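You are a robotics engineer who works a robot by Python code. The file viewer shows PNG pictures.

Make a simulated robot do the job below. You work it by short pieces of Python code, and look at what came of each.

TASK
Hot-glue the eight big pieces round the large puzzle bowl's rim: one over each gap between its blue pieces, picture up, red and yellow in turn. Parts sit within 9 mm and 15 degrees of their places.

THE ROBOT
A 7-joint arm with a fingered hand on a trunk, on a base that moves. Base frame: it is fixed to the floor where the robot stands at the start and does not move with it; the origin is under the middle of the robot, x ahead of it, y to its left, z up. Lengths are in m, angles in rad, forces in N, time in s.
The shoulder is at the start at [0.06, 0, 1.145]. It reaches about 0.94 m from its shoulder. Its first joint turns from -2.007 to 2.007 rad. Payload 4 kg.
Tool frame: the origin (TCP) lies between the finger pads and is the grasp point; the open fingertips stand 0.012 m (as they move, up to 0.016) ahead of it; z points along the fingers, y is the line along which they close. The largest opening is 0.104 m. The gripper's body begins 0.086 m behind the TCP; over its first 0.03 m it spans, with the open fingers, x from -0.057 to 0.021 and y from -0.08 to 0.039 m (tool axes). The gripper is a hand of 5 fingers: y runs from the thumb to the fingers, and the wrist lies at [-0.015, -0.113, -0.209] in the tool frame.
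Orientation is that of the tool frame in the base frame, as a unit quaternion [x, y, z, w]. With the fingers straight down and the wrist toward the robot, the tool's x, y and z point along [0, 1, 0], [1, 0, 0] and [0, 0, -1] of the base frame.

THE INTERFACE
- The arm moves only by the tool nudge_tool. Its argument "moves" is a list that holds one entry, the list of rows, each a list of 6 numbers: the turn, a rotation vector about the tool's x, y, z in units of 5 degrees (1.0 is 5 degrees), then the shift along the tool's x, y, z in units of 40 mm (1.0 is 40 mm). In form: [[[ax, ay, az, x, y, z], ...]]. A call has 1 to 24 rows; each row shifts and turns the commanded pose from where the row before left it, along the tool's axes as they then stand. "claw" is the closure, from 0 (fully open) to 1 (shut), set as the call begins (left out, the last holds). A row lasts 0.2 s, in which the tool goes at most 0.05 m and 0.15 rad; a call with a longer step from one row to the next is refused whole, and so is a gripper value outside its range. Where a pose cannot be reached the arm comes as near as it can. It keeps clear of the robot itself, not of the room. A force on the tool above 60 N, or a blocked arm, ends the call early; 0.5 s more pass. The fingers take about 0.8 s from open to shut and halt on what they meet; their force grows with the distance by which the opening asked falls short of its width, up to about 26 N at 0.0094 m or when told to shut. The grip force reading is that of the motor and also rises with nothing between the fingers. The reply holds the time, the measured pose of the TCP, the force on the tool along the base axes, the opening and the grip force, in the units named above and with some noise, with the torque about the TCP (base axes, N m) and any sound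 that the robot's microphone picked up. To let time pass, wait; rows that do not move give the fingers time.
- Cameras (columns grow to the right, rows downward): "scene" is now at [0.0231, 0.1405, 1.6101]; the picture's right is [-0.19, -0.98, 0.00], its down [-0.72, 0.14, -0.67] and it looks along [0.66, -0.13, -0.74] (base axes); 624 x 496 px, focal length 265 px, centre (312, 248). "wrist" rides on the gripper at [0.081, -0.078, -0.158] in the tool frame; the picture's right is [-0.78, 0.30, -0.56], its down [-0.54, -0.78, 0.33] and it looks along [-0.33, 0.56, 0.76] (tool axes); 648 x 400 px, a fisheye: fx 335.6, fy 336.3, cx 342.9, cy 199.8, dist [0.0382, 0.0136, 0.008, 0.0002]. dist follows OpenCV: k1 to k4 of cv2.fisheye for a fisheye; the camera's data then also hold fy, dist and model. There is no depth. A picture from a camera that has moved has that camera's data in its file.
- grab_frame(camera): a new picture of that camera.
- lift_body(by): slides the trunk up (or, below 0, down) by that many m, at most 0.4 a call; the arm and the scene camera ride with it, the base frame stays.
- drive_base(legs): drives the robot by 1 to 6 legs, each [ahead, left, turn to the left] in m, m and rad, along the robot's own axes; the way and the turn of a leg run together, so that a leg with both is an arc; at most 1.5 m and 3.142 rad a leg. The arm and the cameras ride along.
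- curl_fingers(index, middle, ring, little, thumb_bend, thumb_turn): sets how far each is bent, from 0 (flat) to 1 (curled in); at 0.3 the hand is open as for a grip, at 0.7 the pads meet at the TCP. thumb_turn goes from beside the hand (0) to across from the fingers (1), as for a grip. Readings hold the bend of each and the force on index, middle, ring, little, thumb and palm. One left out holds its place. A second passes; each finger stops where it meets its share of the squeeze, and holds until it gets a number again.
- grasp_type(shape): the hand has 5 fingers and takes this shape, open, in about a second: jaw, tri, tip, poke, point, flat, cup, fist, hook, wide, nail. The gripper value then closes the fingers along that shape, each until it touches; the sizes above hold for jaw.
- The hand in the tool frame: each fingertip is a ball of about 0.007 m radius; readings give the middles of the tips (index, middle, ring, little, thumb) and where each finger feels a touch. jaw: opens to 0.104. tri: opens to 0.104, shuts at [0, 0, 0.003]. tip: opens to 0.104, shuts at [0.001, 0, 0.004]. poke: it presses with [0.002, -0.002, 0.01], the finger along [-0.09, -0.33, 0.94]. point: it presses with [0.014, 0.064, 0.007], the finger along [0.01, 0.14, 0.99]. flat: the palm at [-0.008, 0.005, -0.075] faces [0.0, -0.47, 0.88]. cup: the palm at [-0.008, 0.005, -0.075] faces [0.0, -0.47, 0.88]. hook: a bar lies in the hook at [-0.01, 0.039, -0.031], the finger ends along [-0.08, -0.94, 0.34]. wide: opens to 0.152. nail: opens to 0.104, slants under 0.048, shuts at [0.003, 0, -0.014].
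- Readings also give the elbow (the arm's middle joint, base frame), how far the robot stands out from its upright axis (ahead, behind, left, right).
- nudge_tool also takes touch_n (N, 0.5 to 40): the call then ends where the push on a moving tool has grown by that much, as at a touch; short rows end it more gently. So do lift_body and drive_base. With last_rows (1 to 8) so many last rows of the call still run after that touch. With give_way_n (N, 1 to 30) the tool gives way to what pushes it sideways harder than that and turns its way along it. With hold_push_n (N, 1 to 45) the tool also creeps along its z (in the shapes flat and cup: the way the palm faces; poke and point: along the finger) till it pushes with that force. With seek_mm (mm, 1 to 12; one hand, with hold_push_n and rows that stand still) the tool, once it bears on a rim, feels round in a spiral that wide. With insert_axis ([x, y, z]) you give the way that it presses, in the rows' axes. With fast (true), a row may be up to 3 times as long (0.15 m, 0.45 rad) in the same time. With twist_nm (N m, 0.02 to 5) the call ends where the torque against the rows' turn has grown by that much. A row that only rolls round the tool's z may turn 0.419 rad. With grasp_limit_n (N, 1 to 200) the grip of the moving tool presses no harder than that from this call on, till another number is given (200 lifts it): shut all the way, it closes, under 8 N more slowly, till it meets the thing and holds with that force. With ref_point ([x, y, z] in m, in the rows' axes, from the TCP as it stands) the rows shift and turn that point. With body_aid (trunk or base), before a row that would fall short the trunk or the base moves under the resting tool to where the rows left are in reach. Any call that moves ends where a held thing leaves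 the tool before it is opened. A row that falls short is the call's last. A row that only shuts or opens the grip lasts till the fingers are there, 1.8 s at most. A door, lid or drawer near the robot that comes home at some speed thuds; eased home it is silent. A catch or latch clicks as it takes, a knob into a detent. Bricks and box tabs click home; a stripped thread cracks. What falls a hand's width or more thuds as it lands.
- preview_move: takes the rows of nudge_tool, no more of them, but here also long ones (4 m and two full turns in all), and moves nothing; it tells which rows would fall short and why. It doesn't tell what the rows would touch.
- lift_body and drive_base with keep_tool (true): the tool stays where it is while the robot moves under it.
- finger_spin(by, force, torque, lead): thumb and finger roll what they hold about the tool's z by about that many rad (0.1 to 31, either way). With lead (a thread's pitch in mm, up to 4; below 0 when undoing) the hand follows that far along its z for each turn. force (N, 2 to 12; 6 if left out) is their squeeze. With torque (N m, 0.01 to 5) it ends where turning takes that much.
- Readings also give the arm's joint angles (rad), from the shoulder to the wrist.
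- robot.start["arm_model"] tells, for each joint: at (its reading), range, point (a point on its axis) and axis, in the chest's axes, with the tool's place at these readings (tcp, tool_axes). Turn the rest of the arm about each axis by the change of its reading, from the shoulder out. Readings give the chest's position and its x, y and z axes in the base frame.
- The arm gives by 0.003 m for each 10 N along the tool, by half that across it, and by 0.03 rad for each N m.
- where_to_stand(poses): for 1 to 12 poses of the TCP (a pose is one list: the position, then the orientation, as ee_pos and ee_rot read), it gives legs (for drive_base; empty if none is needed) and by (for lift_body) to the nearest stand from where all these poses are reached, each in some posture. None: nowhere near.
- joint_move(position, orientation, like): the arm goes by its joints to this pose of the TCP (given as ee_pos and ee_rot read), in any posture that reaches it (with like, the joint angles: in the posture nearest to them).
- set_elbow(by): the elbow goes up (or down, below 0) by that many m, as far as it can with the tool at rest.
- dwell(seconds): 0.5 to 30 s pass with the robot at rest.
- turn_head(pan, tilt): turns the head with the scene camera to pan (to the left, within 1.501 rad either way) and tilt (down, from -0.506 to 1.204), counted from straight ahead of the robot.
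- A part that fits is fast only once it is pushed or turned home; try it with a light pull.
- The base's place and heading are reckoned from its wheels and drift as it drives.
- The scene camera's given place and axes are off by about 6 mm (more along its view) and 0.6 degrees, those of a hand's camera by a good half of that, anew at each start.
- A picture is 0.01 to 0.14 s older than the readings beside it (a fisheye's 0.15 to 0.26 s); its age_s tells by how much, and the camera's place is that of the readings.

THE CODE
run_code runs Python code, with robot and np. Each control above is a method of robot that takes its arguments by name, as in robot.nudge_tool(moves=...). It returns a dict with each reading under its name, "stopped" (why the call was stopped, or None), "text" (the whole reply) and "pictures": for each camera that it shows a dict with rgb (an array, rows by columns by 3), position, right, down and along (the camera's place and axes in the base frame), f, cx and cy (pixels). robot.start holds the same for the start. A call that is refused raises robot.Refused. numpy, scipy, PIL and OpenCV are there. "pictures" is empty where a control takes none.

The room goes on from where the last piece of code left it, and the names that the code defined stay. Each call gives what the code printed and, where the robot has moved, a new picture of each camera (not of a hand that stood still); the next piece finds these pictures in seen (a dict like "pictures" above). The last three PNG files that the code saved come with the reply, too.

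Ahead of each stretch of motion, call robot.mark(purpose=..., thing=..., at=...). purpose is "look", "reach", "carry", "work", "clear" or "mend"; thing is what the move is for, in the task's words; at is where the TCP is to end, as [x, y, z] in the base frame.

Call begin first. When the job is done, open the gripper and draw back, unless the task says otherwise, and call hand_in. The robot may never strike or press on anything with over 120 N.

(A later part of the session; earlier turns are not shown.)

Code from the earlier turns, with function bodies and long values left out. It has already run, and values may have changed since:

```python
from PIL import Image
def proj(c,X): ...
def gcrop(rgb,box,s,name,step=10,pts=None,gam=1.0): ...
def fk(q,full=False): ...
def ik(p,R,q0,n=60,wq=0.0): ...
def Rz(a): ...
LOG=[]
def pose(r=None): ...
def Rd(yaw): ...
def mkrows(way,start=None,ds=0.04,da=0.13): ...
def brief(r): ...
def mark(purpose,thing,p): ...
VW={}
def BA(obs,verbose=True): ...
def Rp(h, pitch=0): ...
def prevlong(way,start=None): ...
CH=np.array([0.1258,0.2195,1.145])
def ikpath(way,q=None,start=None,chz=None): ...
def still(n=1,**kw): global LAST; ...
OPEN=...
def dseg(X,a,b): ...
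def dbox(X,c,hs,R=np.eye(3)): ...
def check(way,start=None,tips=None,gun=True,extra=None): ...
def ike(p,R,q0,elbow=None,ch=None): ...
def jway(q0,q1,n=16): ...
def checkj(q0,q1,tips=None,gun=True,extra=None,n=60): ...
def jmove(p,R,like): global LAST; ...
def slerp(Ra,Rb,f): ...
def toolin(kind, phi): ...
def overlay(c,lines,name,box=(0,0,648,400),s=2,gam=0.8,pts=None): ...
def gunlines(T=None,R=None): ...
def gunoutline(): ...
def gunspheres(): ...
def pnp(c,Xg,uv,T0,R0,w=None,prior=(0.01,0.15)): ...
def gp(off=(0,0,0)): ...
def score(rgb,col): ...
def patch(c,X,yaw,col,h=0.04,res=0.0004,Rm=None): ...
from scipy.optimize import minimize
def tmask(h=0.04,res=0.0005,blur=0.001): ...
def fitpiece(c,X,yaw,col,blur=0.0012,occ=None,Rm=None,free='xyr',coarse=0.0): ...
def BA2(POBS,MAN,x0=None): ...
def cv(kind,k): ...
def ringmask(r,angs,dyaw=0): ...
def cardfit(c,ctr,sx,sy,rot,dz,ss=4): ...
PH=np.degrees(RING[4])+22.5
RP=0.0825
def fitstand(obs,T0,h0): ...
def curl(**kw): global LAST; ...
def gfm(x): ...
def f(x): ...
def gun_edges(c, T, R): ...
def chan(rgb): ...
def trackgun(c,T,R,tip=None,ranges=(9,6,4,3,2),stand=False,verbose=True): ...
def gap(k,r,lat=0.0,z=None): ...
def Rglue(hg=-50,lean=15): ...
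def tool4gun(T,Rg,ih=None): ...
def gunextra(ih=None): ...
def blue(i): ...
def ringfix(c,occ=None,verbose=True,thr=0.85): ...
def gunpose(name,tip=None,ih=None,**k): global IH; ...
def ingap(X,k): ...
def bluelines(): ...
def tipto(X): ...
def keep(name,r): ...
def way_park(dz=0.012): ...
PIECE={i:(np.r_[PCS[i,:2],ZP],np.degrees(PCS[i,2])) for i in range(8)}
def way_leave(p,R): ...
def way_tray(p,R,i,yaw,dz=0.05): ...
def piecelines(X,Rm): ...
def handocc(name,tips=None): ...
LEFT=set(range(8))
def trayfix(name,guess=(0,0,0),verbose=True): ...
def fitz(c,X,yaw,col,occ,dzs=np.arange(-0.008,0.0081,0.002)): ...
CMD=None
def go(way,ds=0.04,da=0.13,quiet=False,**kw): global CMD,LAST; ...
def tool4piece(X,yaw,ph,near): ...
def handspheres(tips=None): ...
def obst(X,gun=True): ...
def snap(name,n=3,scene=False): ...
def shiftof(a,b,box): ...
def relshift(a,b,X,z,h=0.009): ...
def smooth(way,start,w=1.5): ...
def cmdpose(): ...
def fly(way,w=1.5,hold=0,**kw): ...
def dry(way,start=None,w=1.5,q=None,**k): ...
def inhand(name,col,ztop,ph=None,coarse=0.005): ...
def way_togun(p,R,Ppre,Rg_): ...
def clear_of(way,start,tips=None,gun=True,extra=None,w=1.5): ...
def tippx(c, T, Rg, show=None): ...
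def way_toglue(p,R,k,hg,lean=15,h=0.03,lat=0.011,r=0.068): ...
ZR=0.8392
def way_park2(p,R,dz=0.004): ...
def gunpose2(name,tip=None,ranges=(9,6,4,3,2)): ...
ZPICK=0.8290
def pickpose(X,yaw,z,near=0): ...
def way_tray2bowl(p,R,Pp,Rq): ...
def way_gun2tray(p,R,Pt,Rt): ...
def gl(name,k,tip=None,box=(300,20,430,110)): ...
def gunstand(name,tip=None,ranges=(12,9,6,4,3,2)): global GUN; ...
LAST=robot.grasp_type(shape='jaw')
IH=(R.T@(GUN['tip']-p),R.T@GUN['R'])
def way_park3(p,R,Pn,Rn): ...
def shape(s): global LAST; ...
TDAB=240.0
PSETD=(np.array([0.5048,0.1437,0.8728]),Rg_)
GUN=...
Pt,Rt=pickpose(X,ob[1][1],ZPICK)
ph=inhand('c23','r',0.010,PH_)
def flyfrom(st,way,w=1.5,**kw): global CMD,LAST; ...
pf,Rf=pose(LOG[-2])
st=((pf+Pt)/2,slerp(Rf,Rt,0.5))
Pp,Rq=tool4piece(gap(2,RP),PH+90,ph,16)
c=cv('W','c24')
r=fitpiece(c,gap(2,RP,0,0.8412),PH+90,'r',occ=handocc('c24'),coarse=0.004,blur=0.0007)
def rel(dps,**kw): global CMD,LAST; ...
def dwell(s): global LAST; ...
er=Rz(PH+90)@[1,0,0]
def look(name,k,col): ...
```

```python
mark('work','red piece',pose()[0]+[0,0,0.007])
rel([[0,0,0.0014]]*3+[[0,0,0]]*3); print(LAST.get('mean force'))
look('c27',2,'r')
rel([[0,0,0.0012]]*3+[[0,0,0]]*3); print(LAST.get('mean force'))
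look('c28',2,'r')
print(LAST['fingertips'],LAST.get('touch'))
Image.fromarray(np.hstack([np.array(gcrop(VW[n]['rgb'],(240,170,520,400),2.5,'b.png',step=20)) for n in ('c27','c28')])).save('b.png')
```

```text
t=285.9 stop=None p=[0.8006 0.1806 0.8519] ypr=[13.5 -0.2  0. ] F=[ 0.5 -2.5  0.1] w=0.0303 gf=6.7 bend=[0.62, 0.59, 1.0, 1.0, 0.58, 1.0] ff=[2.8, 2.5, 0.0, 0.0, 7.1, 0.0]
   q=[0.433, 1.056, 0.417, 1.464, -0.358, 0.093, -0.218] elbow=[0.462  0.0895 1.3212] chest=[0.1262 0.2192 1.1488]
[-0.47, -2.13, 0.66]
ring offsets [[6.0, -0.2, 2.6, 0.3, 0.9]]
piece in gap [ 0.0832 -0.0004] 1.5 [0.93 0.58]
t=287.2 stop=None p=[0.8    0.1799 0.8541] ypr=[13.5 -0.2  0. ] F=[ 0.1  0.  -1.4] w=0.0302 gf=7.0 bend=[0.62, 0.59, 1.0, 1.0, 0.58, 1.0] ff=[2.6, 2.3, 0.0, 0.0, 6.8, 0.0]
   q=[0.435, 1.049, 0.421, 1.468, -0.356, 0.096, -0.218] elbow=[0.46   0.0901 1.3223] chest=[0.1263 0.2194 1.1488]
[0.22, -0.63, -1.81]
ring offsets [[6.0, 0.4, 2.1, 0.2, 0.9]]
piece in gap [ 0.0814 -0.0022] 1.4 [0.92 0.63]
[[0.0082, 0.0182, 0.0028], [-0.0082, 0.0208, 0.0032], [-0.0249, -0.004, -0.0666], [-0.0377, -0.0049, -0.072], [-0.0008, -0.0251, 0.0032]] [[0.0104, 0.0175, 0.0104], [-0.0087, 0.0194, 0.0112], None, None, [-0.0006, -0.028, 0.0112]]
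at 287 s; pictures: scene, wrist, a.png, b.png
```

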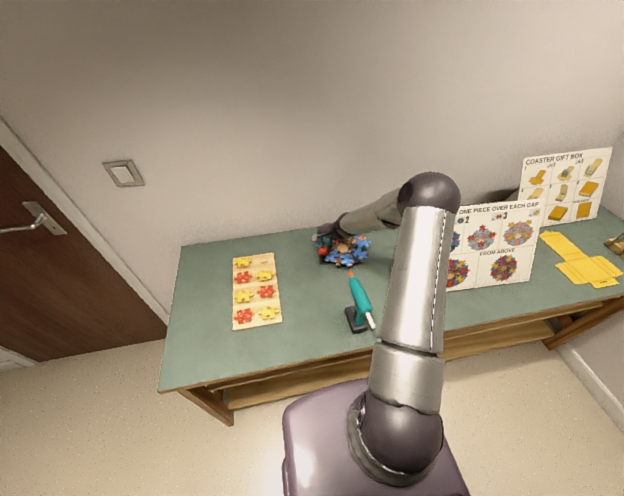

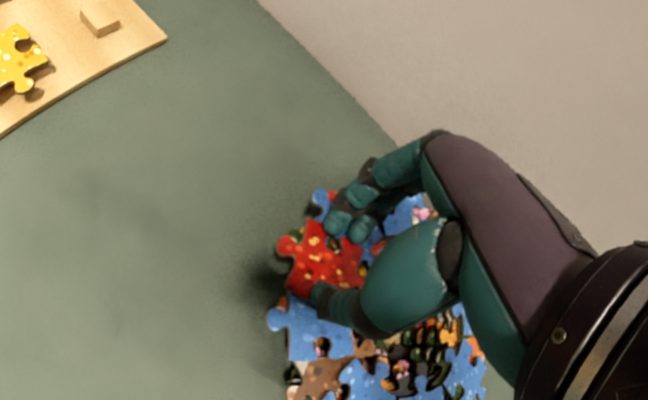

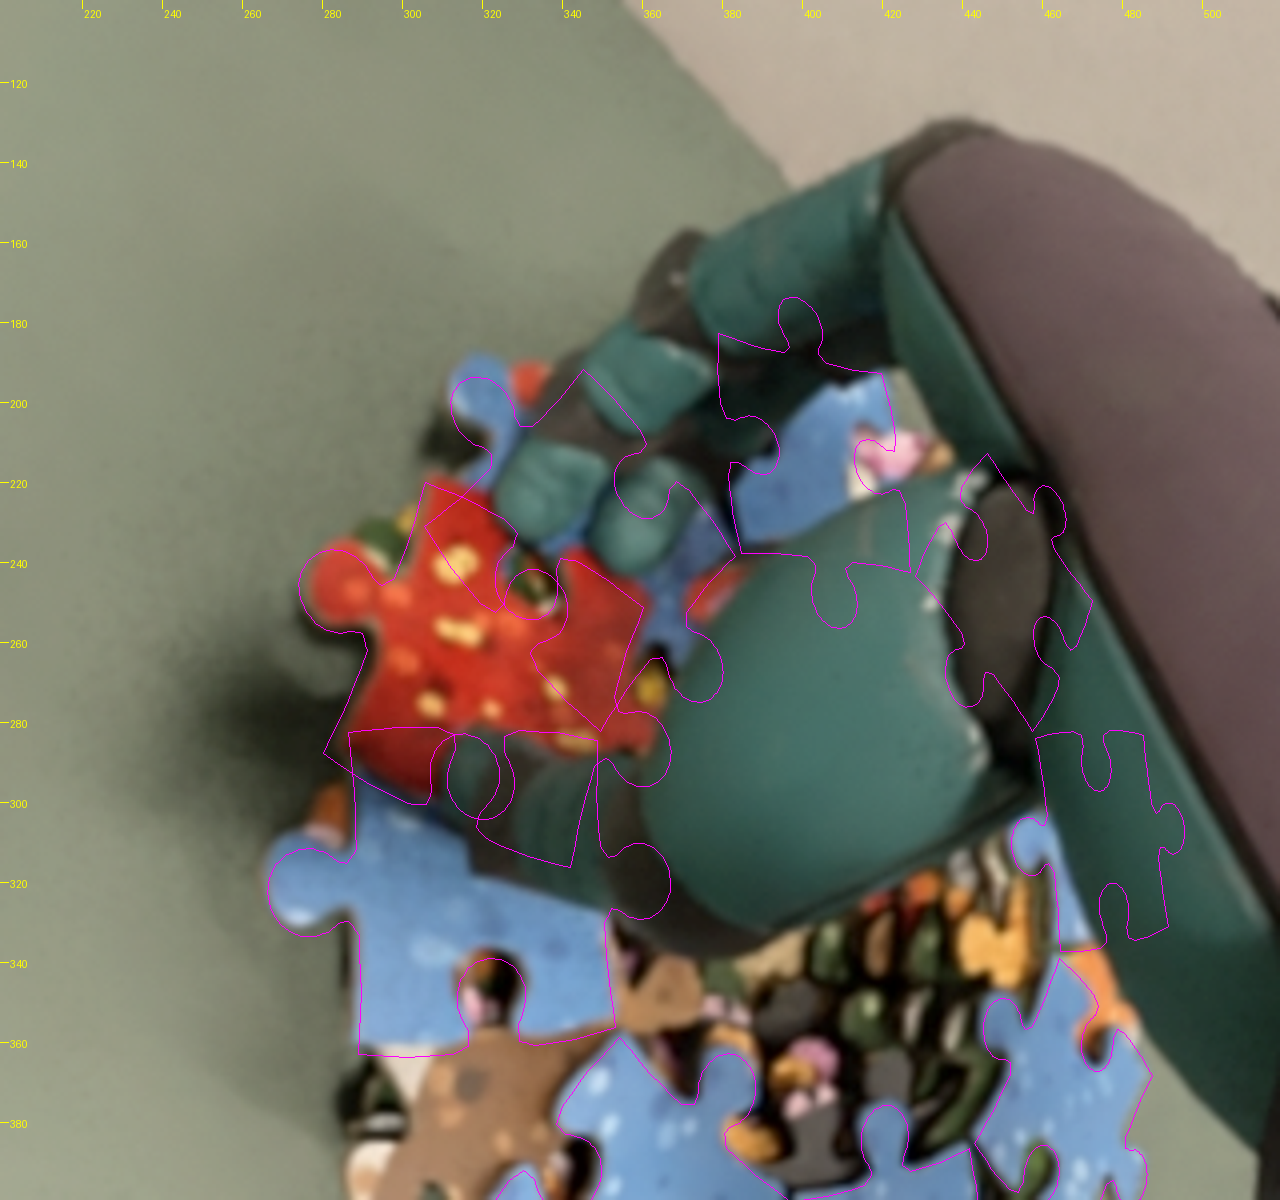

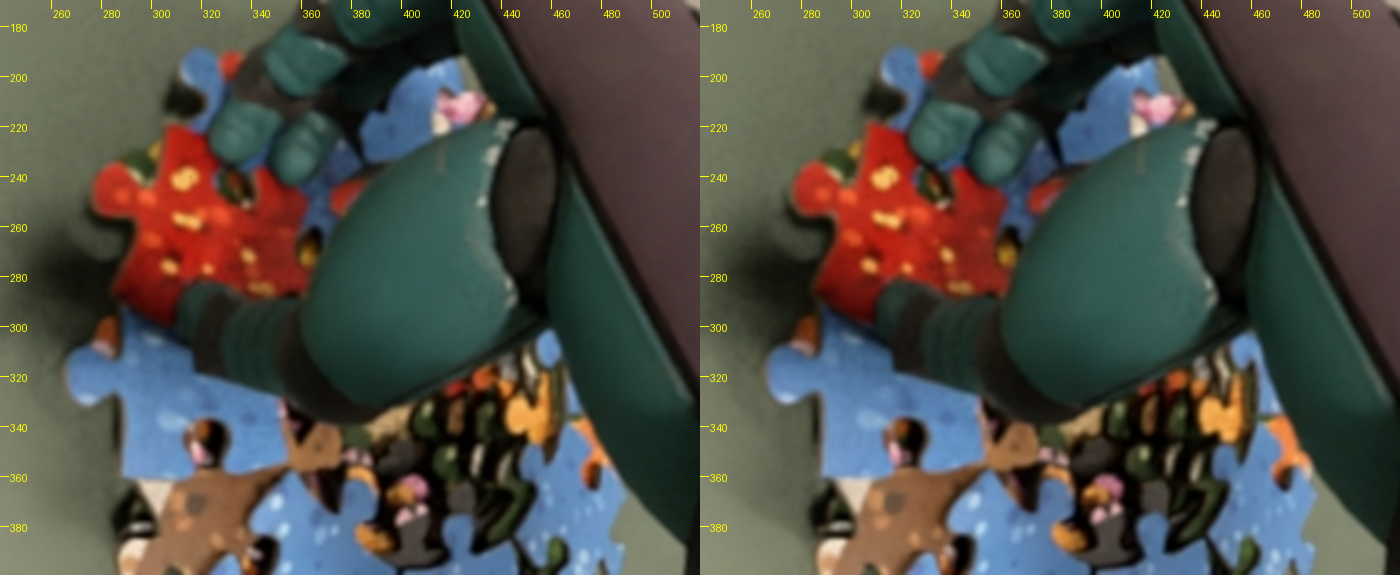

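```python
DONE={2:'r'}; LEFT.discard(1)
snap('c29',3,scene=True)
cs=cv('S','c29')
def scenegun(name,save='a.png'):
    cs=cv('S',name); rgb=cs['rgb'].astype(float); teal=(rgb[...,1]+rgb[...,2])/2-rgb[...,0]
    wh=rgb.min(2)
    from scipy.ndimage import map_coordinates,gaussian_filter
    tl=gaussian_filter(teal,0.8); w_=gaussian_filter(wh,0.6); org=gaussian_filter(rgb[...,0]-rgb[...,2],0.7)
    def ev(im,T,h,S):
        px=proj(cs,T+np.array(S)@Rz(h).T); return map_coordinates(im,[px[:,1],px[:,0]],order=1)
    B=[[s,y,0.004] for s in np.arange(-0.15,-0.03,0.01) for y in(-0.008,0,0.008)]
    O=[[s,y,0] for s in np.arange(-0.14,-0.03,0.01) for y in(-0.028,0.028)]+[[-0.008,0,0],[0,0,0],[-0.175,0,0]]
    def f(x):
        T=np.r_[x[:2],0.9395]+Rz(x[2])@[0.1245,0,0]
        return -(ev(tl,T,x[2],B).mean()-0.5*ev(tl,T,x[2],O).mean()+0.4*ev(w_,T,x[2],[[s,0,0.002] for s in(-0.17,-0.18,-0.19,-0.198)]).mean()+0.3*ev(org,T,x[2],[[-0.012,0,0.002],[-0.018,0,0.002]]).mean())
    h0=np.degrees(np.arctan2(GUN['R'][1,0],GUN['R'][0,0])); c0=(GUN['tip']+GUN['R']@[-0.1245,0,0])[:2]
    x0=min(([c0[0]+a,c0[1]+b,h0+h] for a in np.arange(-.016,.017,.004) for b in np.arange(-.016,.017,.004) for h in range(-20,21,4)),key=lambda x:f(np.array(x)))
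    s=minimize(f,x0,method='Nelder-Mead',options=dict(initial_simplex=np.array(x0)+np.vstack([np.zeros(3),np.diag([.002,.002,2])]),xatol=1e-4,fatol=1e-3))
    T=np.r_[s.x[:2],0.9395]+Rz(s.x[2])@[0.1245,0,0]; print('scene gun tip',T,'h',round(s.x[2],1),'handle',s.x[:2],'score',round(-s.fun,1))
    if save: overlay(cs,gunlines(T,Rz(s.x[2])),save,box=(310,250,410,345),s=8)
    return T,s.x[2]
Gs=GUN; GUN={'tip':np.array([0.6282,0.1542,0.9395]),'R':Rz(2.6)}; scenegun('c16',None); GUN=Gs
T,h=scenegun('c29')
```

```text
scene gun tip [0.6261 0.1536 0.9395] h 3.4 handle [0.5018 0.1463] score 232.1
scene gun tip [0.618  0.149  0.9395] h 4.0 handle [0.4938 0.1403] score 230.4
at 287 s; pictures: a.png
```

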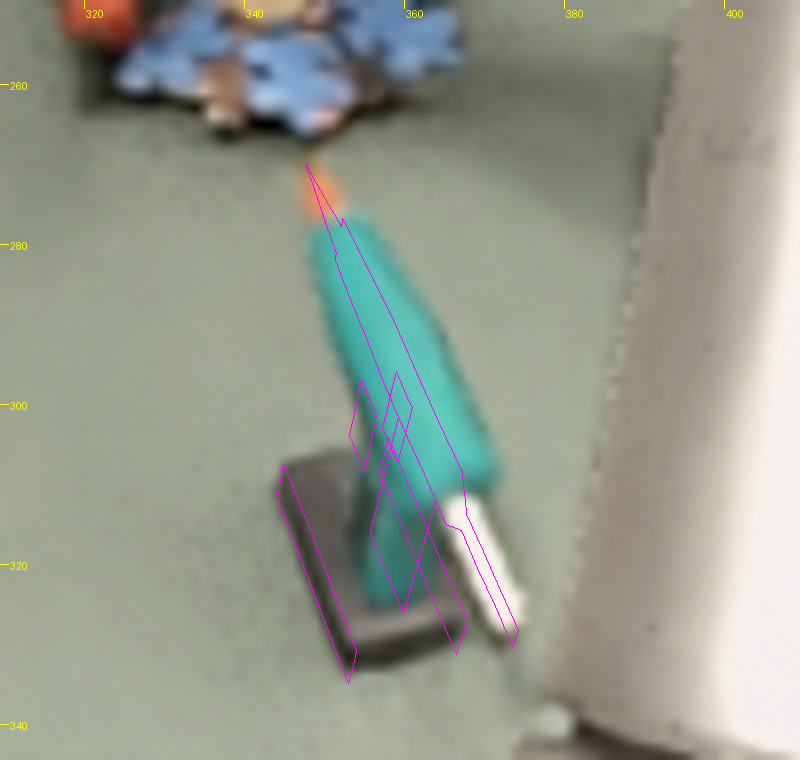

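```python
GUN={'tip':np.array([0.620,0.1496,0.9395]),'R':Rz(3.2)}
PHN=(np.array([0,-0.006,0.01]),Rd(0).T@Rz(90))
YAW={0:-74,1:-29,2:16,3:61,4:-74,5:-29,6:16,7:61}
qtray=np.array([-0.53,1.157,-0.316,1.267,0.002,0.152,0.492])
for k,near in [(0,-74),(1,-29),(3,61),(4,-74),(4,106),(5,-29),(6,16),(7,61)]:
    Pp,Rq=tool4piece(gap(k,RP),PH+45*k,PHN,near); Pp[2]=0.852
    wr=Pp+Rq@[-0.015,-0.1134,-0.2092]
    S=handspheres(); X=Pp+S[:,:3]@Rq.T; d={n:round(float((v-S[:,3]).min()),3) for n,v in obst(X).items() if n in('card','gun','wall')}
    print(k,near,Pp.round(3),'wrist',wr.round(3),'reach',np.linalg.norm(wr-CH).round(3),d, prevlong([(Pp+[0,0,0.03],Rq),(Pp,Rq)])[:230].replace('\n',' | '))
```

```text
0 -74 [0.898 0.117 0.852] wrist [0.852 0.221 1.061] reach 0.731 {'wall': 0.017, 'card': 0.185, 'gun': 0.213} every row is in reach
1 -29 [0.862 0.169 0.852] wrist [0.756 0.21  1.061] reach 0.636 {'wall': 0.088, 'card': 0.222, 'gun': 0.141} every row is in reach
3 61 [0.748 0.144 0.852] wrist [0.707 0.038 1.061] reach 0.614 {'wall': 0.183, 'card': 0.098, 'gun': 0.067} every row is in reach
4 -74 [0.74  0.071 0.852] wrist [0.694 0.175 1.061] reach 0.576 {'wall': 0.175, 'card': 0.128, 'gun': 0.068} every row is in reach
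4 106 [0.737 0.082 0.852] wrist [ 0.783 -0.022  1.061] reach 0.705 {'wall': 0.164, 'card': 0.038, 'gun': 0.095} every row is in reach
5 -29 [0.783 0.024 0.852] wrist [0.676 0.066 1.061] reach 0.578 {'wall': 0.168, 'card': 0.068, 'gun': 0.106} every row is in reach
6 16 [0.846 0.022 0.852] wrist [ 0.741 -0.024  1.061] reach 0.667 {'wall': 0.098, 'card': 0.036, 'gun': 0.139} every row is in reach
7 61 [0.893 0.065 0.852] wrist [ 0.851 -0.042  1.061] reach 0.775 {'wall': 0.039, 'card': 0.035, 'gun': 0.189} would fall short: row 2, 3 (row 2: joint 4 at its end (1 is at the shoulder); short by 0.013 m and 0.07 rad; no clear posture reaches the last pose from here; it does with the base 0.1 m ahead and 0.0 to the left; it does with the
at 287 s; pictures: scene, wrist
```

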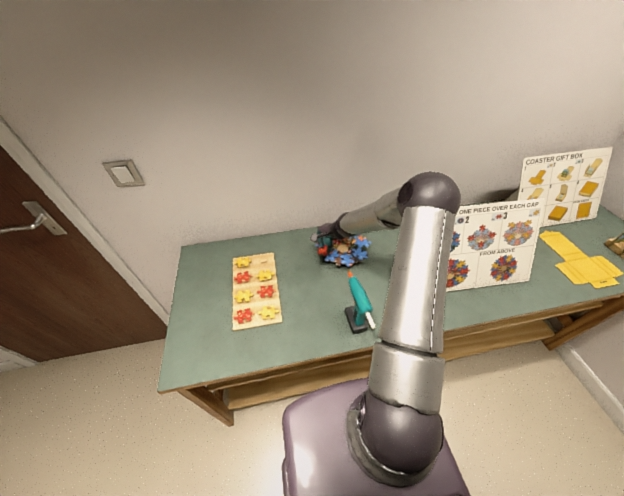

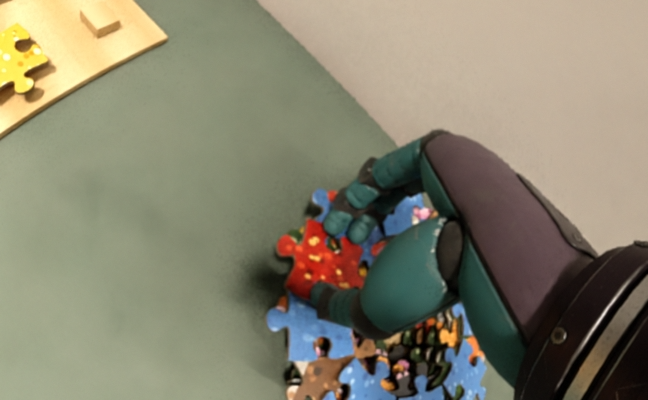

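```python
IHG=(IH[0].copy(),IH[1].copy())
def minclear(way,start,tips=None,gun=True,extra=None,skip=(0,0),q=None):
    S=handspheres(tips)
    if extra is not None: S=np.vstack([S,extra])
    path=smooth(way,start,1.5); m={}; q=np.array(LAST['joint angles']) if q is None else q; worst=0; Q=[q]; pp=start
    for j,(p_,R_) in enumerate(path):
        for f_ in(1/3,2/3,1):
            P_=pp[0]+(p_-pp[0])*f_; R2=slerp(pp[1],R_,f_); q,e=ik(P_-CH,R2,q); worst=max(worst,e)
            if skip[0]<=j<len(path)-skip[1]:
                X=P_+S[:,:3]@R2.T
                for k,v in obst(X,gun).items():
                    d=int(round((v-S[:,3]).min()*1000))
                    if k not in m or d<m[k][0]: m[k]=(d,j)
        Q.append(q); pp=(p_,R_)
    print('   rows',len(path),{k:v for k,v in m.items() if v[0]<70},'ik',round(worst,4),'dq',(np.abs(np.diff(Q,axis=0)).max(0)/0.2).round(1),'q',q.round(2)); return q
def way_bowl2gun(p,R,Ppre,Rg_):
    return [(p+[0,0,0.001],R,1,1,2),(p+[0,0,0.035],R,0.02),(np.r_[p[:2]*0.45+np.array([0.70,0.07])*0.55,0.95],slerp(R,Rg_,0.25),0.045,0.14),((0.655,0.04,0.98),slerp(R,Rg_,0.5),0.045,0.14),((0.545,0.035,0.935),slerp(R,Rg_,0.92),0.044,0.14),(Ppre,Rg_,0.025)]
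def way_toglue2(p,R,k,hg,lean=15,h=0.018,lat=0.012,r=0.0675):
    Pn,Rn=tool4gun(gap(k,r,lat,ZR+h),Rglue(hg,lean))
    return [(p+[0,0,0.001],R,1,1,1),(p+[0.005,0,0.045],R,0.018),((p+Pn)/2+[0,0,0.085],slerp(R,Rn,0.5),0.04,0.14),(Pn+[0,0,0.028],slerp(R,Rn,0.97),0.04,0.13),(Pn,Rn,0.018)]
Pg_,Rg_=gp((0.003,-0.006,0.003)); Ppre=gp((0.005,-0.07,0.02))[0]
qg=np.array([1.518,1.508,0.642,1.763,0.565,1.0,-1.403])
JG=np.array([[0.0054,0.0383,0.0035],[-0.0102,0.0153,0.0044],[-0.0276,0.0199,-0.0003],[-0.0429,0.0319,-0.0116],[0.0011,-0.0267,0.0022]])
for k,hgs in [(0,(-60,-70)),(1,(-50,-60)),(3,(-50,-60)),(4,(-60,-70)),(5,(-75,-85)),(6,(-80,-90)),(7,(-75,-85))]:
    for hg in hgs:
        print('gap',k,'hg',hg)
        w=way_toglue2(Pg_,Rg_,k,hg); q=minclear(w,(Pg_,Rg_),JG,False,gunextra(),(3,2),qg)
        st=tool4gun(gap(k,0.0675,-0.011,ZR+0.009),Rglue(hg,15))
        minclear(way_park3(*st,Pg_,Rg_),st,JG,False,gunextra(),(2,2),q)
```

```text
gap 0 hg -60
   rows 19 {'table': (28, 3), 'bowl': (37, 16)} ik 0.0002 dq [0.3 0.2 0.1 0.3 0.4 0.3 0.8] q [0.93 1.25 0.78 1.6  1.4  0.46 0.21]
   rows 11 {'table': (22, 8), 'card': (54, 2), 'bowl': (27, 2)} ik 0.0002 dq [0.5 0.2 0.3 0.4 0.8 0.5 1.4] q [ 1.53  1.49  0.63  1.76  0.55  1.03 -1.4 ]
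gap 0 hg -70
   rows 20 {'table': (27, 3), 'bowl': (37, 17)} ik 0.0002 dq [0.4 0.2 0.2 0.2 0.9 0.4 0.5] q [ 1.01  1.37  0.98  1.7   2.2   0.27 -0.66]
   rows 12 {'table': (20, 9), 'bowl': (24, 2)} ik 0.0002 dq [0.6 0.5 0.5 0.4 2.2 0.9 0.8] q [ 1.6   1.54  0.71  1.76  0.43  0.99 -1.31]
gap 1 hg -50
   rows 19 {'table': (27, 3), 'bowl': (37, 16)} ik 0.0002 dq [0.3 0.2 0.1 0.2 0.4 0.2 0.8] q [0.92 1.18 0.67 1.65 1.24 0.63 0.31]
   rows 11 {'table': (21, 8), 'bowl': (26, 2)} ik 0.0002 dq [0.5 0.3 0.2 0.5 0.7 0.4 1.5] q [ 1.52  1.49  0.63  1.76  0.56  1.03 -1.4 ]
gap 1 hg -60
   rows 19 {'table': (28, 3), 'bowl': (37, 16)} ik 0.0002 dq [0.3 0.2 0.2 0.2 0.5 0.3 0.5] q [ 1.05  1.31  0.92  1.78  1.62  0.32 -0.14]
   rows 11 {'table': (22, 8), 'bowl': (27, 2)} ik 0.0001 dq [0.4 0.2 0.3 0.4 0.8 0.6 1. ] q [ 1.54  1.5   0.64  1.76  0.53  1.02 -1.38]
gap 3 hg -50
   rows 19 {'table': (27, 3), 'bowl': (37, 16)} ik 0.0001 dq [0.2 0.2 0.1 0.1 0.3 0.2 0.7] q [1.11 1.1  0.62 1.85 1.2  0.74 0.21]
   rows 11 {'table': (21, 8), 'bowl': (26, 2)} ik 0.0002 dq [0.4 0.4 0.1 0.3 0.6 0.3 1.3] q [ 1.52  1.48  0.62  1.76  0.56  1.04 -1.4 ]
gap 3 hg -60
   rows 19 {'table': (28, 3), 'bowl': (37, 16)} ik 0.0001 dq [0.2 0.2 0.1 0.2 0.4 0.2 0.5] q [ 1.24  1.19  0.8   1.98  1.52  0.48 -0.12]
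   rows 11 {'table': (22, 8), 'bowl': (27, 2)} ik 0.0002 dq [0.3 0.3 0.2 0.3 0.8 0.5 0.9] q [ 1.5   1.47  0.6   1.76  0.59  1.05 -1.43]
gap 4 hg -60
   rows 19 {'table': (28, 3), 'bowl': (37, 16)} ik 0.0001 dq [0.2 0.2 0.1 0.1 0.4 0.2 0.7] q [1.21 1.13 0.68 1.87 1.34 0.63 0.11]
   rows 11 {'table': (22, 8), 'bowl': (27, 2)} ik 0.0001 dq [0.3 0.3 0.2 0.3 0.7 0.4 1.1] q [ 1.52  1.48  0.62  1.76  0.57  1.04 -1.41]
gap 4 hg -70
   rows 20 {'table': (27, 3), 'bowl': (37, 17)} ik 0.0002 dq [0.1 0.2 0.1 0.2 0.5 0.3 0.5] q [ 1.34  1.26  0.89  1.99  1.82  0.39 -0.41]
   rows 12 {'table': (20, 9), 'bowl': (24, 2)} ik 0.0002 dq [0.3 0.2 0.3 0.3 1.2 0.6 0.8] q [ 1.49  1.46  0.59  1.76  0.61  1.06 -1.44]
gap 5 hg -75
   rows 20 {'table': (27, 3), 'bowl': (37, 17)} ik 0.0002 dq [0.2 0.2 0.1 0.1 0.6 0.4 0.5] q [ 1.28  1.3   0.92  1.87  1.96  0.35 -0.47]
   rows 12 {'table': (21, 9), 'bowl': (25, 2)} ik 0.0002 dq [0.3 0.2 0.3 0.3 1.2 0.6 0.8] q [ 1.49  1.46  0.59  1.76  0.61  1.05 -1.44]
gap 5 hg -85
   rows 21 {'table': (27, 3), 'bowl': (36, 18)} ik 0.0002 dq [0.4 0.3 0.2 0.2 1.2 0.4 0.4] q [ 1.22  1.31  0.94  1.94  2.62  0.5  -1.03]
   rows 12 {'table': (21, 9), 'bowl': (26, 2)} ik 0.0001 dq [0.6 0.5 0.4 0.3 2.2 0.7 0.7] q [ 1.51  1.48  0.61  1.76  0.58  1.04 -1.42]
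gap 6 hg -80
   rows 21 {'table': (26, 3), 'card': (57, 18), 'bowl': (36, 18)} ik 0.0002 dq [0.4 0.2 0.2 0.2 1.  0.4 0.4] q [ 1.13  1.33  0.94  1.76  2.36  0.35 -0.77]
   rows 12 {'table': (21, 9), 'bowl': (25, 2)} ik 0.0001 dq [0.6 0.5 0.4 0.3 1.9 0.7 0.8] q [ 1.54  1.5   0.64  1.76  0.53  1.02 -1.38]
gap 6 hg -90
   rows 21 {'table': (27, 3), 'bowl': (37, 18)} ik 0.0002 dq [0.4 0.3 0.3 0.2 1.3 0.5 0.6] q [ 1.04  1.32  0.93  1.8   2.84  0.56 -1.1 ]
   rows 12 {'table': (22, 9), 'bowl': (26, 2)} ik 0.0001 dq [0.6 0.5 0.4 0.3 2.2 0.7 0.7] q [ 1.48  1.45  0.58  1.76  0.63  1.07 -1.45]
gap 7 hg -75
   rows 20 {'table': (27, 3), 'card': (68, 16), 'bowl': (37, 17)} ik 0.0002 dq [0.4 0.2 0.2 0.2 0.9 0.4 0.5] q [ 1.05  1.37  0.97  1.66  2.22  0.28 -0.64]
   rows 12 {'table': (21, 9), 'card': (53, 2), 'bowl': (25, 2)} ik 0.0002 dq [0.6 0.4 0.5 0.4 2.  0.9 0.8] q [ 1.58  1.52  0.68  1.76  0.47  1.   -1.34]
gap 7 hg -85
   rows 21 {'table': (27, 3), 'bowl': (36, 18)} ik 0.0002 dq [0.4 0.3 0.3 0.2 1.3 0.5 0.6] q [ 0.97  1.36  0.97  1.71  2.83  0.47 -1.14]
   rows 12 {'table': (21, 9), 'bowl': (26, 2)} ik 0.0001 dq [0.8 0.7 0.6 0.4 3.  1.  0.9] q [ 1.58  1.53  0.69  1.76  0.46  1.   -1.33]
at 287 s; pictures: none, as the robot has not moved
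```

```python
HG={0:-64,1:-50,3:-50,4:-60,5:-75,6:-80,7:-76}
def togun(name,claw=0.5,down=0.0,thing='red piece'):
    Ppre,Rg_=gp((0.005,-0.07,0.02)); st=cmdpose()
    w=way_bowl2gun(st[0]-[0,0,down],st[1],Ppre,Rg_); minclear(w,st,skip=(4,0))
    mark('reach','glue gun',Ppre)
    fly(w,claw=claw,grasp_limit_n=200)
    if LAST['stopped']: return False
    shape('jaw'); snap(name,3,scene=True); gunstand(name)
    overlay(cv('W',name),gunlines()+bluelines(),'a.png'); return True
togun('d0',down=0.002)
```

```text
rows 17 {'table': (57, 16), 'card': (47, 9), 'bowl': (32, 4), 'gun': (41, 16)} ik 0.0002 dq [1.3 0.5 1.1 0.2 0.2 0.7 0.6] q [ 1.8   1.73  1.01  1.61 -0.03  1.09 -0.87]
t=292.5 stop=None p=[0.5031 0.073  0.8914] ypr=[  6.5 -10.6  74.7] F=[-0.6  0.9  0. ] w=0.052 gf=0.1 bend=[0.5, 0.5, 0.95, 0.96, 0.5, 1.0] ff=[0.0, 0.0, 0.0, 0.0, 0.0, 0.0]
   q=[1.799, 1.766, 1.038, 1.593, -0.077, 1.105, -0.841] elbow=[ 0.1051 -0.1167  1.0807] chest=[0.1249 0.2177 1.1522]
   err mm [ 0.2 -0.7  1.9] deg [-0.07 -0.03  0.42]
   rows 17  took 5.3
t=293.4 stop=None p=[0.5031 0.0733 0.8914] ypr=[  6.5 -10.8  74.6] F=[ 0.6  0.3 -0.2] w=0.0984 gf=0.0 bend=[0.31, 0.3, 0.34, 0.4, 0.31, 1.0] ff=[0.0, 0.0, 0.0, 0.0, 0.1, 0.1]
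   q=[1.799, 1.766, 1.038, 1.595, -0.077, 1.105, -0.841] elbow=[ 0.1051 -0.1167  1.0807] chest=[0.1249 0.2177 1.1522]
track [0.6209 0.1539 0.9395] [4.3 0.  0. ] n 101 / 104 med 0.25 inl 1.0
at 293 s; pictures: scene, wrist, a.png
```

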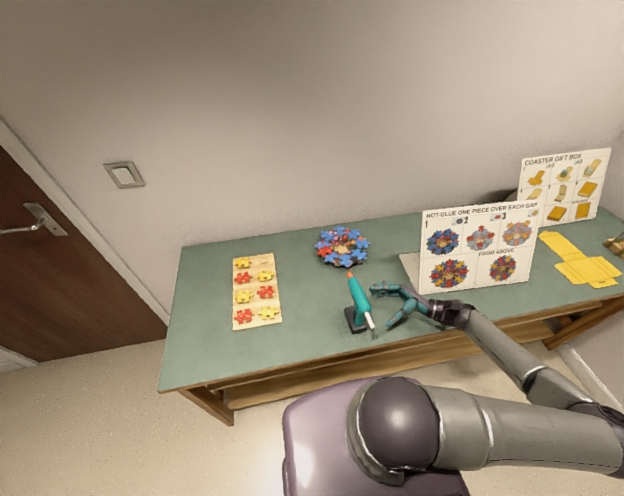

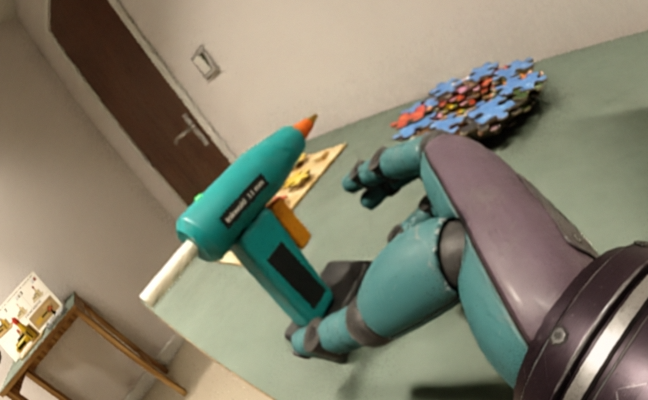

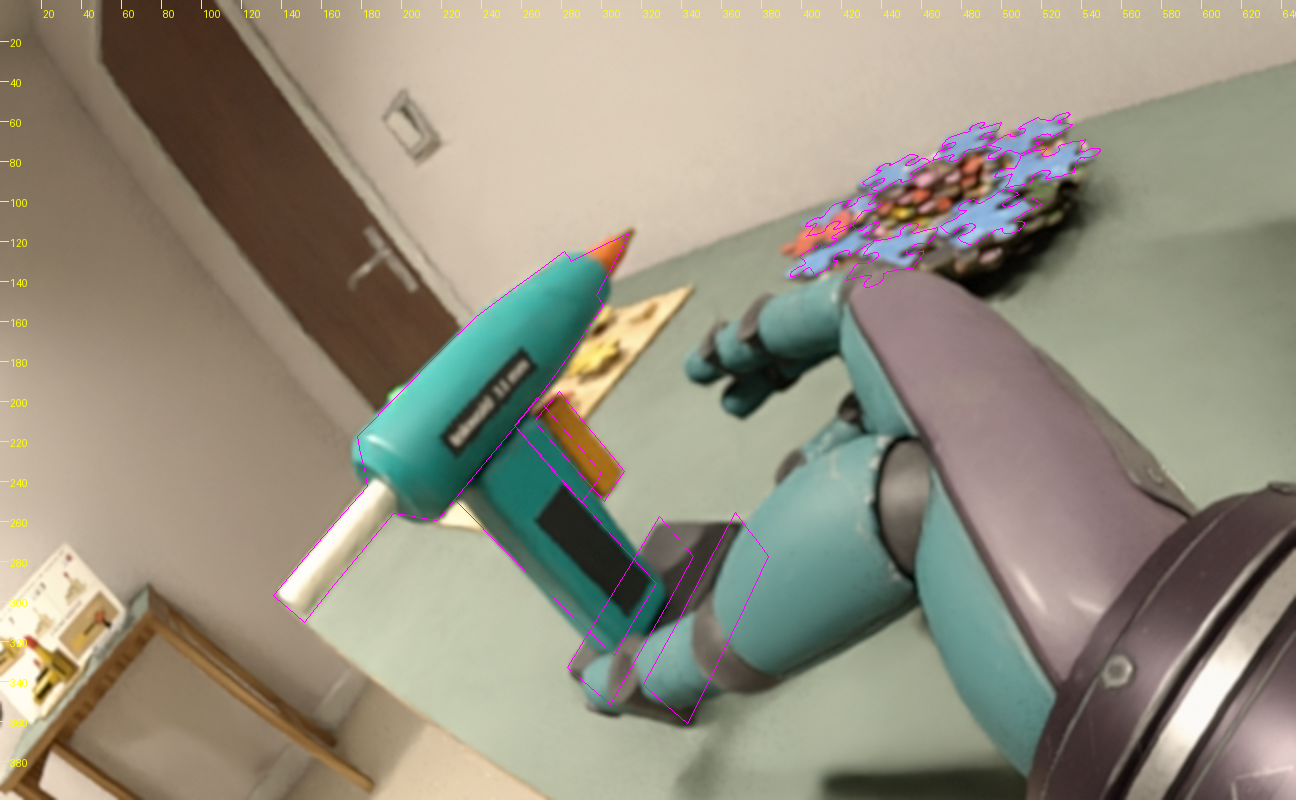

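```python
def simcycle(k,i,q=None,near=None,verbose=True):
    global GUN
    q=np.array(LAST['joint angles']) if q is None else q; Gs=GUN
    Pg_,Rg_=gp((0.003,-0.006,0.003)); Ppre=gp((0.005,-0.07,0.02))[0]
    q,_=ik(Pg_-CH,Rg_,q); ih=IHG
    global IH; IHs=IH; IH=IHG
    q=minclear(way_toglue2(Pg_,Rg_,k,HG[k]),(Pg_,Rg_),JG,False,gunextra(),(3,2),q)
    st=tool4gun(gap(k,0.0675,-0.011,ZR+0.009),Rglue(HG[k],15))
    q=minclear(way_park3(*st,*PSETD),st,JG,False,gunextra(),(2,2),q); IH=IHs
    Pt,Rt=pickpose(*PIECE[i],0.85)
    q=minclear(way_gun2tray(*PSETD,Pt,Rt),PSETD,OPEN,True,None,(4,2),q)
    Pp,Rq=tool4piece(gap(k,RP),PH+45*k,PHN,YAW[k] if near is None else near); Pp[2]=0.852; st=(np.r_[Pt[:2],ZPICK],Rt)
    q=minclear(way_tray2bowl(*st,Pp,Rq),st,TN,True,None,(2,0),q); print('   elbow',(fk(q,True)[2][3]+CH).round(2))
    q=minclear(way_bowl2gun(Pp,Rq,Ppre,Rg_),(Pp,Rq),TN,True,None,(4,0),q); print('   elbow',(fk(q,True)[2][3]+CH).round(2))
    return q
TN=np.array([[0.0082,0.0182,0.0028],[-0.0082,0.0208,0.0032],[-0.0249,-0.004,-0.0666],[-0.0377,-0.0049,-0.072],[-0.0008,-0.0251,0.0032]])
q=None
for k,i in [(0,2),(4,5),(6,6)]:
    print('gap',k,'piece',i); q=simcycle(k,i,q)
```

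```text
gap 0 piece 2
   rows 20 {'table': (26, 3), 'bowl': (36, 17)} ik 0.0002 dq [0.4 0.2 0.1 0.2 0.4 0.4 0.5] q [1.13 1.54 1.16 1.64 0.89 0.07 0.42]
   rows 12 {'table': (20, 9), 'card': (65, 2), 'bowl': (24, 2)} ik 0.0002 dq [0.5 0.3 0.4 0.4 0.7 0.6 0.9] q [ 1.81  1.81  0.98  1.77 -0.09  0.9  -0.89]
   rows 15 {'tray': (62, 12), 'gun': (51, 4)} ik 0.0001 dq [2.4 1.  1.9 0.5 0.4 1.  1.1] q [-0.79  1.08 -0.41  1.42 -0.02  0.14  0.65]
   rows 12 {'table': (41, 11), 'tray': (32, 2), 'wall': (17, 9), 'bowl': (-4, 11)} ik 0.0001 dq [0.6 0.5 0.5 1.  0.3 0.9 0.6] q [-0.22  1.51 -0.84  0.56  0.23  1.03  1.36]
   elbow [0.53 0.29 1.17]
   rows 21 {'table': (57, 20), 'wall': (28, 4), 'card': (57, 13), 'bowl': (27, 4), 'gun': (41, 20)} ik 0.0002 dq [2.4 0.9 2.2 1.5 0.4 1.3 1.4] q [ 1.77  1.71  1.    1.6   0.    1.11 -0.89]
   elbow [ 0.12 -0.12  1.09]
gap 4 piece 5
   rows 19 {'table': (28, 3), 'bowl': (37, 16)} ik 0.0002 dq [0.2 0.2 0.1 0.1 0.4 0.3 0.5] q [1.43 1.35 0.97 1.87 0.86 0.36 0.4 ]
   rows 11 {'table': (22, 8), 'bowl': (27, 2)} ik 0.0001 dq [0.4 0.3 0.2 0.3 0.7 0.5 1. ] q [ 1.79  1.78  0.95  1.77 -0.03  0.9  -0.94]
   rows 14 {'tray': (66, 11), 'gun': (54, 4)} ik 0.0001 dq [2.9 1.2 2.3 0.4 0.8 1.1 1.1] q [-0.9   0.96 -0.52  1.81  0.3  -0.05  0.47]
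   rows 11 {'table': (41, 10), 'tray': (33, 2), 'bowl': (-4, 10), 'gun': (60, 5)} ik 0.0002 dq [0.5 0.4 0.6 0.5 0.3 0.7 0.6] q [-0.52  1.3  -0.98  1.48  0.58  0.54  0.97]
   elbow [0.48 0.39 1.24]
   rows 21 {'table': (57, 20), 'card': (57, 13), 'bowl': (27, 4), 'gun': (41, 20)} ik 0.0002 dq [2.3 0.9 2.2 0.5 0.3 0.8 1.2] q [ 1.68  1.6   0.87  1.6   0.2   1.12 -1.05]
   elbow [ 0.14 -0.13  1.13]
gap 6 piece 6
   rows 21 {'table': (26, 3), 'card': (57, 18), 'bowl': (36, 18)} ik 0.0002 dq [0.3 0.6 0.6 0.2 0.4 0.9 0.6] q [ 1.36  2.11  1.63  1.76  0.91 -0.5  -0.09]
   rows 12 {'table': (21, 9), 'bowl': (25, 2)} ik 0.0001 dq [0.4 1.  1.  0.3 0.8 1.7 1.1] q [ 1.68  1.64  0.82  1.77  0.26  0.92 -1.17]
   rows 15 {'tray': (62, 12), 'gun': (45, 8)} ik 0.0001 dq [2.6 0.9 1.6 0.8 1.6 1.1 0.7] q [-0.81  0.83 -0.11  1.92  1.16 -0.32 -0.56]
   rows 14 {'table': (41, 13), 'tray': (31, 2), 'card': (36, 11), 'bowl': (-4, 13)} ik 0.0001 dq [1.3 0.5 0.6 0.9 1.2 0.7 0.4] q [ 0.64  1.26  0.48  1.01  0.04  0.46 -0.9 ]
   elbow [0.45 0.02 1.25]
   rows 17 {'table': (57, 16), 'card': (30, 5), 'bowl': (30, 4), 'gun': (41, 16)} ik 0.0002 dq [0.7 0.4 0.5 0.6 0.3 0.5 0.2] q [ 1.59  1.5   0.73  1.6   0.4   1.16 -1.19]
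   elbow [ 0.18 -0.13  1.17]
at 293 s; pictures: none, as the robot has not moved
```

```python
def grab(name):
    global IH
    Pg_,Rg_=gp((0.002,-0.006,0.003))
    mark('reach','glue gun',Pg_)
    fly([(gp((0.004,-0.035,0.01))[0],Rg_,0.02),(Pg_,Rg_,0.012)],claw=0.1)
    if LAST['stopped'] or max(LAST['finger forces'])>0.6: print('TOUCHED'); return False
    still(3,claw=1,grasp_limit_n=13)
    for _ in range(2):
        if LAST['finger forces'][1]<2.5 or LAST['finger forces'][4]<7: still(2)
    snap(name,3); p,R=pose(); IH=(R.T@(GUN['tip']-p),R.T@GUN['R']); T,Rg=gunpose2(name)
    Fg=((np.array(LAST['fingertips'])-IH[0])@IH[1]); print('fingers on gun',Fg.round(4)[[0,1,4]].tolist())
    f=LAST['finger forces']
    return abs(Fg[0,1])<0.0052 and -0.059<Fg[0,2]<-0.045 and Fg[1,0]<-0.097 and 4<f[0]<9.6 and f[1]>2.5 and f[4]>7
def toglue(name,k,**kw):
    st=cmdpose(); w=way_toglue2(*st,k,HG[k],**kw); minclear(w,st,None,False,gunextra(),(3,2))
    mark('carry','glue gun',w[-1][0])
    fly(w,claw=1,grasp_limit_n=14.5)
    T,Rg=gl(name,k,box=(290,0,440,110)); c=cv('W',name); ringfix(c,None,thr=0.8)
    overlay(c,bluelines(),'b.png',box=(240,0,520,160),s=4)
ok=grab('d1'); print(ok)
if ok: toglue('d2',0)
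```

```text
t=295.2 stop=None p=[0.4967 0.1403 0.8717] ypr=[  6.7 -10.6  74.8] F=[ 0.4 -0.4  0.1] w=0.0958 gf=0.0 bend=[0.34, 0.34, 0.34, 0.34, 0.33, 0.98] ff=[0.4, 0.0, 0.0, 0.1, 0.1, 0.0]
   q=[1.817, 1.81, 0.977, 1.752, -0.112, 0.941, -0.881] elbow=[ 0.0995 -0.1057  1.0605] chest=[0.1247 0.2181 1.1464]
   err mm [-0.8  0.9 -0.8] deg [ 0.02  0.03 -0.4 ]
   rows 6  took 1.8
t=298.8 stop=None p=[0.4967 0.1404 0.8714] ypr=[  6.7 -10.6  74.8] F=[-0.2  0.6  0.3] w=0.0479 gf=13.3 bend=[0.39, 0.6, 0.55, 0.44, 0.56, 1.0] ff=[2.5, 6.6, 0.2, 0.1, 9.3, 0.0]
   q=[1.817, 1.81, 0.977, 1.751, -0.112, 0.941, -0.881] elbow=[ 0.0995 -0.1057  1.0605] chest=[0.1247 0.2181 1.1464]
track [0.6213 0.1552 0.9407] [ 5.2 -0.1  0.4] n 96 / 104 med 0.26 inl 0.99
   tip px [357.8  67.3]
fingers on gun [[-0.0805, 0.0039, -0.0564], [-0.1037, -0.0039, -0.0761], [-0.1473, -0.0038, -0.0724]]
False
at 299 s; pictures: scene, wrist
```

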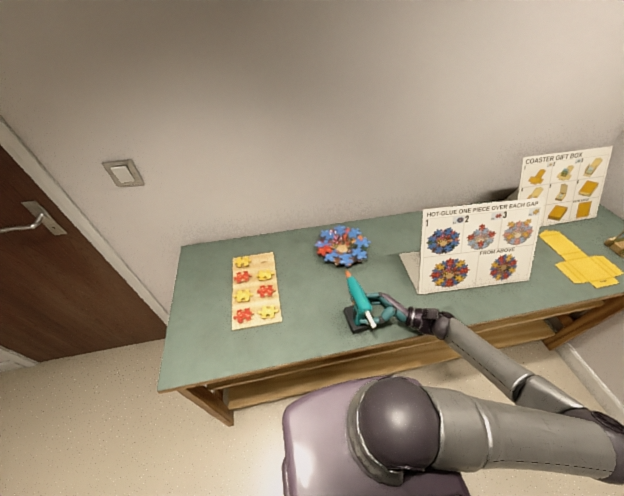

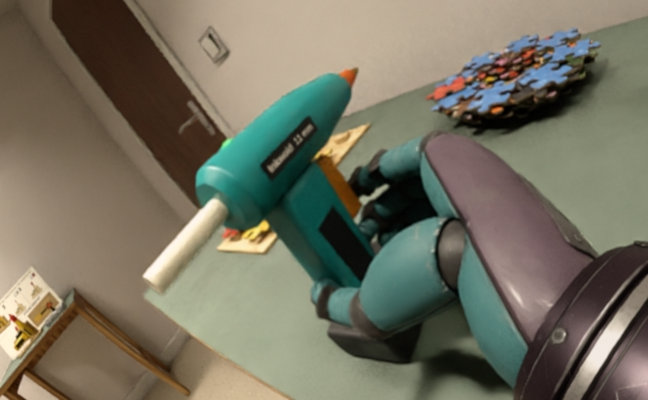

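```python
mark('mend','glue gun',pose()[0])
still(1,claw=0.4,grasp_limit_n=7); print(LAST['fingertips'],LAST.get('touch'))
still(1,claw=0.52,grasp_limit_n=7); print(LAST['fingertips'],LAST.get('touch'))
snap('d1b',2)
T,Rg=gunpose2('d1b')
print(((np.array(LAST['fingertips'])-IH[0])@IH[1]).round(4)[[0,1,4]].tolist())
```

```text
t=300.3 stop=None p=[0.4966 0.1405 0.8717] ypr=[  6.8 -10.6  74.9] F=[-0.1  0.2 -0.2] w=0.0711 gf=0.1 bend=[0.36, 0.46, 0.46, 0.46, 0.44, 0.99] ff=[0.0, 0.0, 0.0, 0.0, 0.0, 0.1]
   q=[1.817, 1.81, 0.977, 1.751, -0.112, 0.942, -0.881] elbow=[ 0.0995 -0.1057  1.0605] chest=[0.1247 0.2182 1.1464]
[[0.0059, 0.0496, 0.0053], [-0.0113, 0.038, 0.0044], [-0.0279, 0.0389, 0.0004], [-0.0427, 0.0404, -0.0122], [0.0, -0.0394, 0.0025]] None
t=301.9 stop=None p=[0.4965 0.1404 0.8717] ypr=[  6.8 -10.5  74.8] F=[ 0.4  1.1 -0.5] w=0.0497 gf=2.1 bend=[0.47, 0.55, 0.55, 0.55, 0.52, 1.0] ff=[2.9, 0.1, 0.0, 0.1, 2.8, 0.1]
   q=[1.817, 1.81, 0.977, 1.752, -0.112, 0.941, -0.88] elbow=[ 0.1018 -0.1091  1.0644] chest=[0.1246 0.2182 1.1464]
[[0.0066, 0.035, 0.0041], [-0.0113, 0.0268, 0.0025], [-0.0273, 0.0268, 0.0004], [-0.0433, 0.0291, -0.0114], [-0.0001, -0.0332, 0.0032]] [[0.0069, 0.0318, 0.0047], None, None, None, [-0.0008, -0.0279, 0.0028]]
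track [0.6123 0.1551 0.9413] [ 5.9 -0.2  0.6] n 97 / 104 med 0.26 inl 0.96
   tip px [351.9  71.6]
[[-0.0827, 0.0016, -0.0567], [-0.0876, -0.0049, -0.0747], [-0.1486, -0.0023, -0.0751]]
at 302 s; pictures: scene, wrist
```

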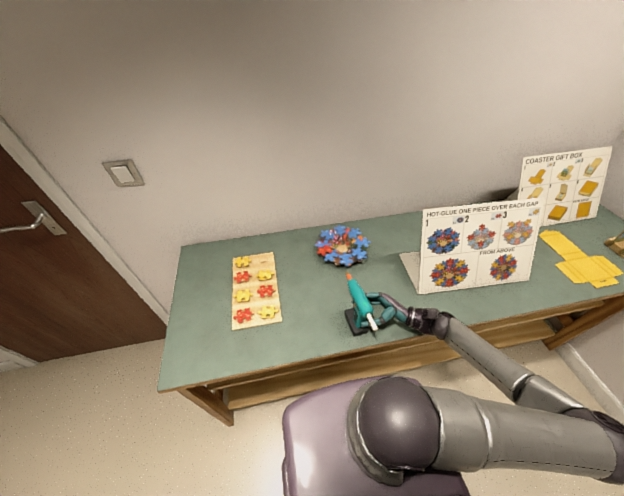

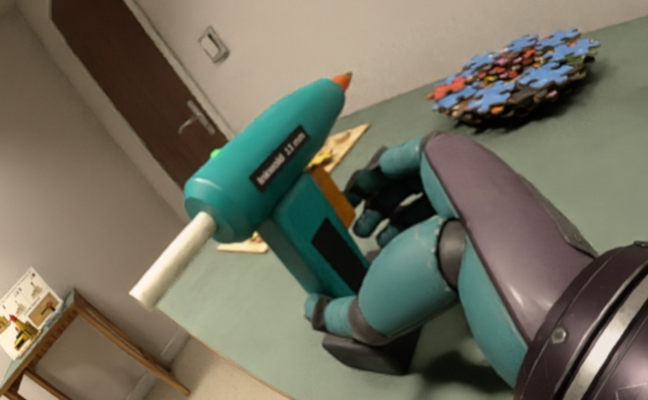

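```python
still(3,claw=1,grasp_limit_n=8); print(LAST['fingertips'],LAST.get('touch'))
snap('d1c',2)
T,Rg=gunpose2('d1c')
print(((np.array(LAST['fingertips'])-IH[0])@IH[1]).round(4)[[0,1,4]].tolist())
```

```text
t=302.7 stop=None p=[0.4969 0.1401 0.8723] ypr=[  6.8 -10.5  74.7] F=[-1.8  0.4 -0.1] w=0.0465 gf=7.8 bend=[0.48, 0.57, 0.56, 0.56, 0.53, 1.0] ff=[6.0, 0.1, 0.0, 0.0, 6.6, 0.1]
   q=[1.817, 1.808, 0.977, 1.752, -0.112, 0.941, -0.88] elbow=[ 0.1016 -0.1109  1.0657] chest=[0.1246 0.2182 1.1464]
[[0.0066, 0.035, 0.0041], [-0.0107, 0.0237, 0.0023], [-0.0285, 0.0244, 0.0003], [-0.042, 0.0267, -0.0122], [0.0003, -0.0319, 0.0027]] [[0.0076, 0.0314, 0.0043], None, None, None, [-0.0007, -0.0259, 0.0031]]
track [0.6118 0.1587 0.9405] [7.4 0.1 0.3] n 93 / 104 med 0.22 inl 1.0
   tip px [351.8  71.5]
[[-0.0822, 0.0009, -0.0565], [-0.0904, -0.0054, -0.0745], [-0.1469, -0.0016, -0.0745]]
at 303 s; pictures: scene, wrist
```

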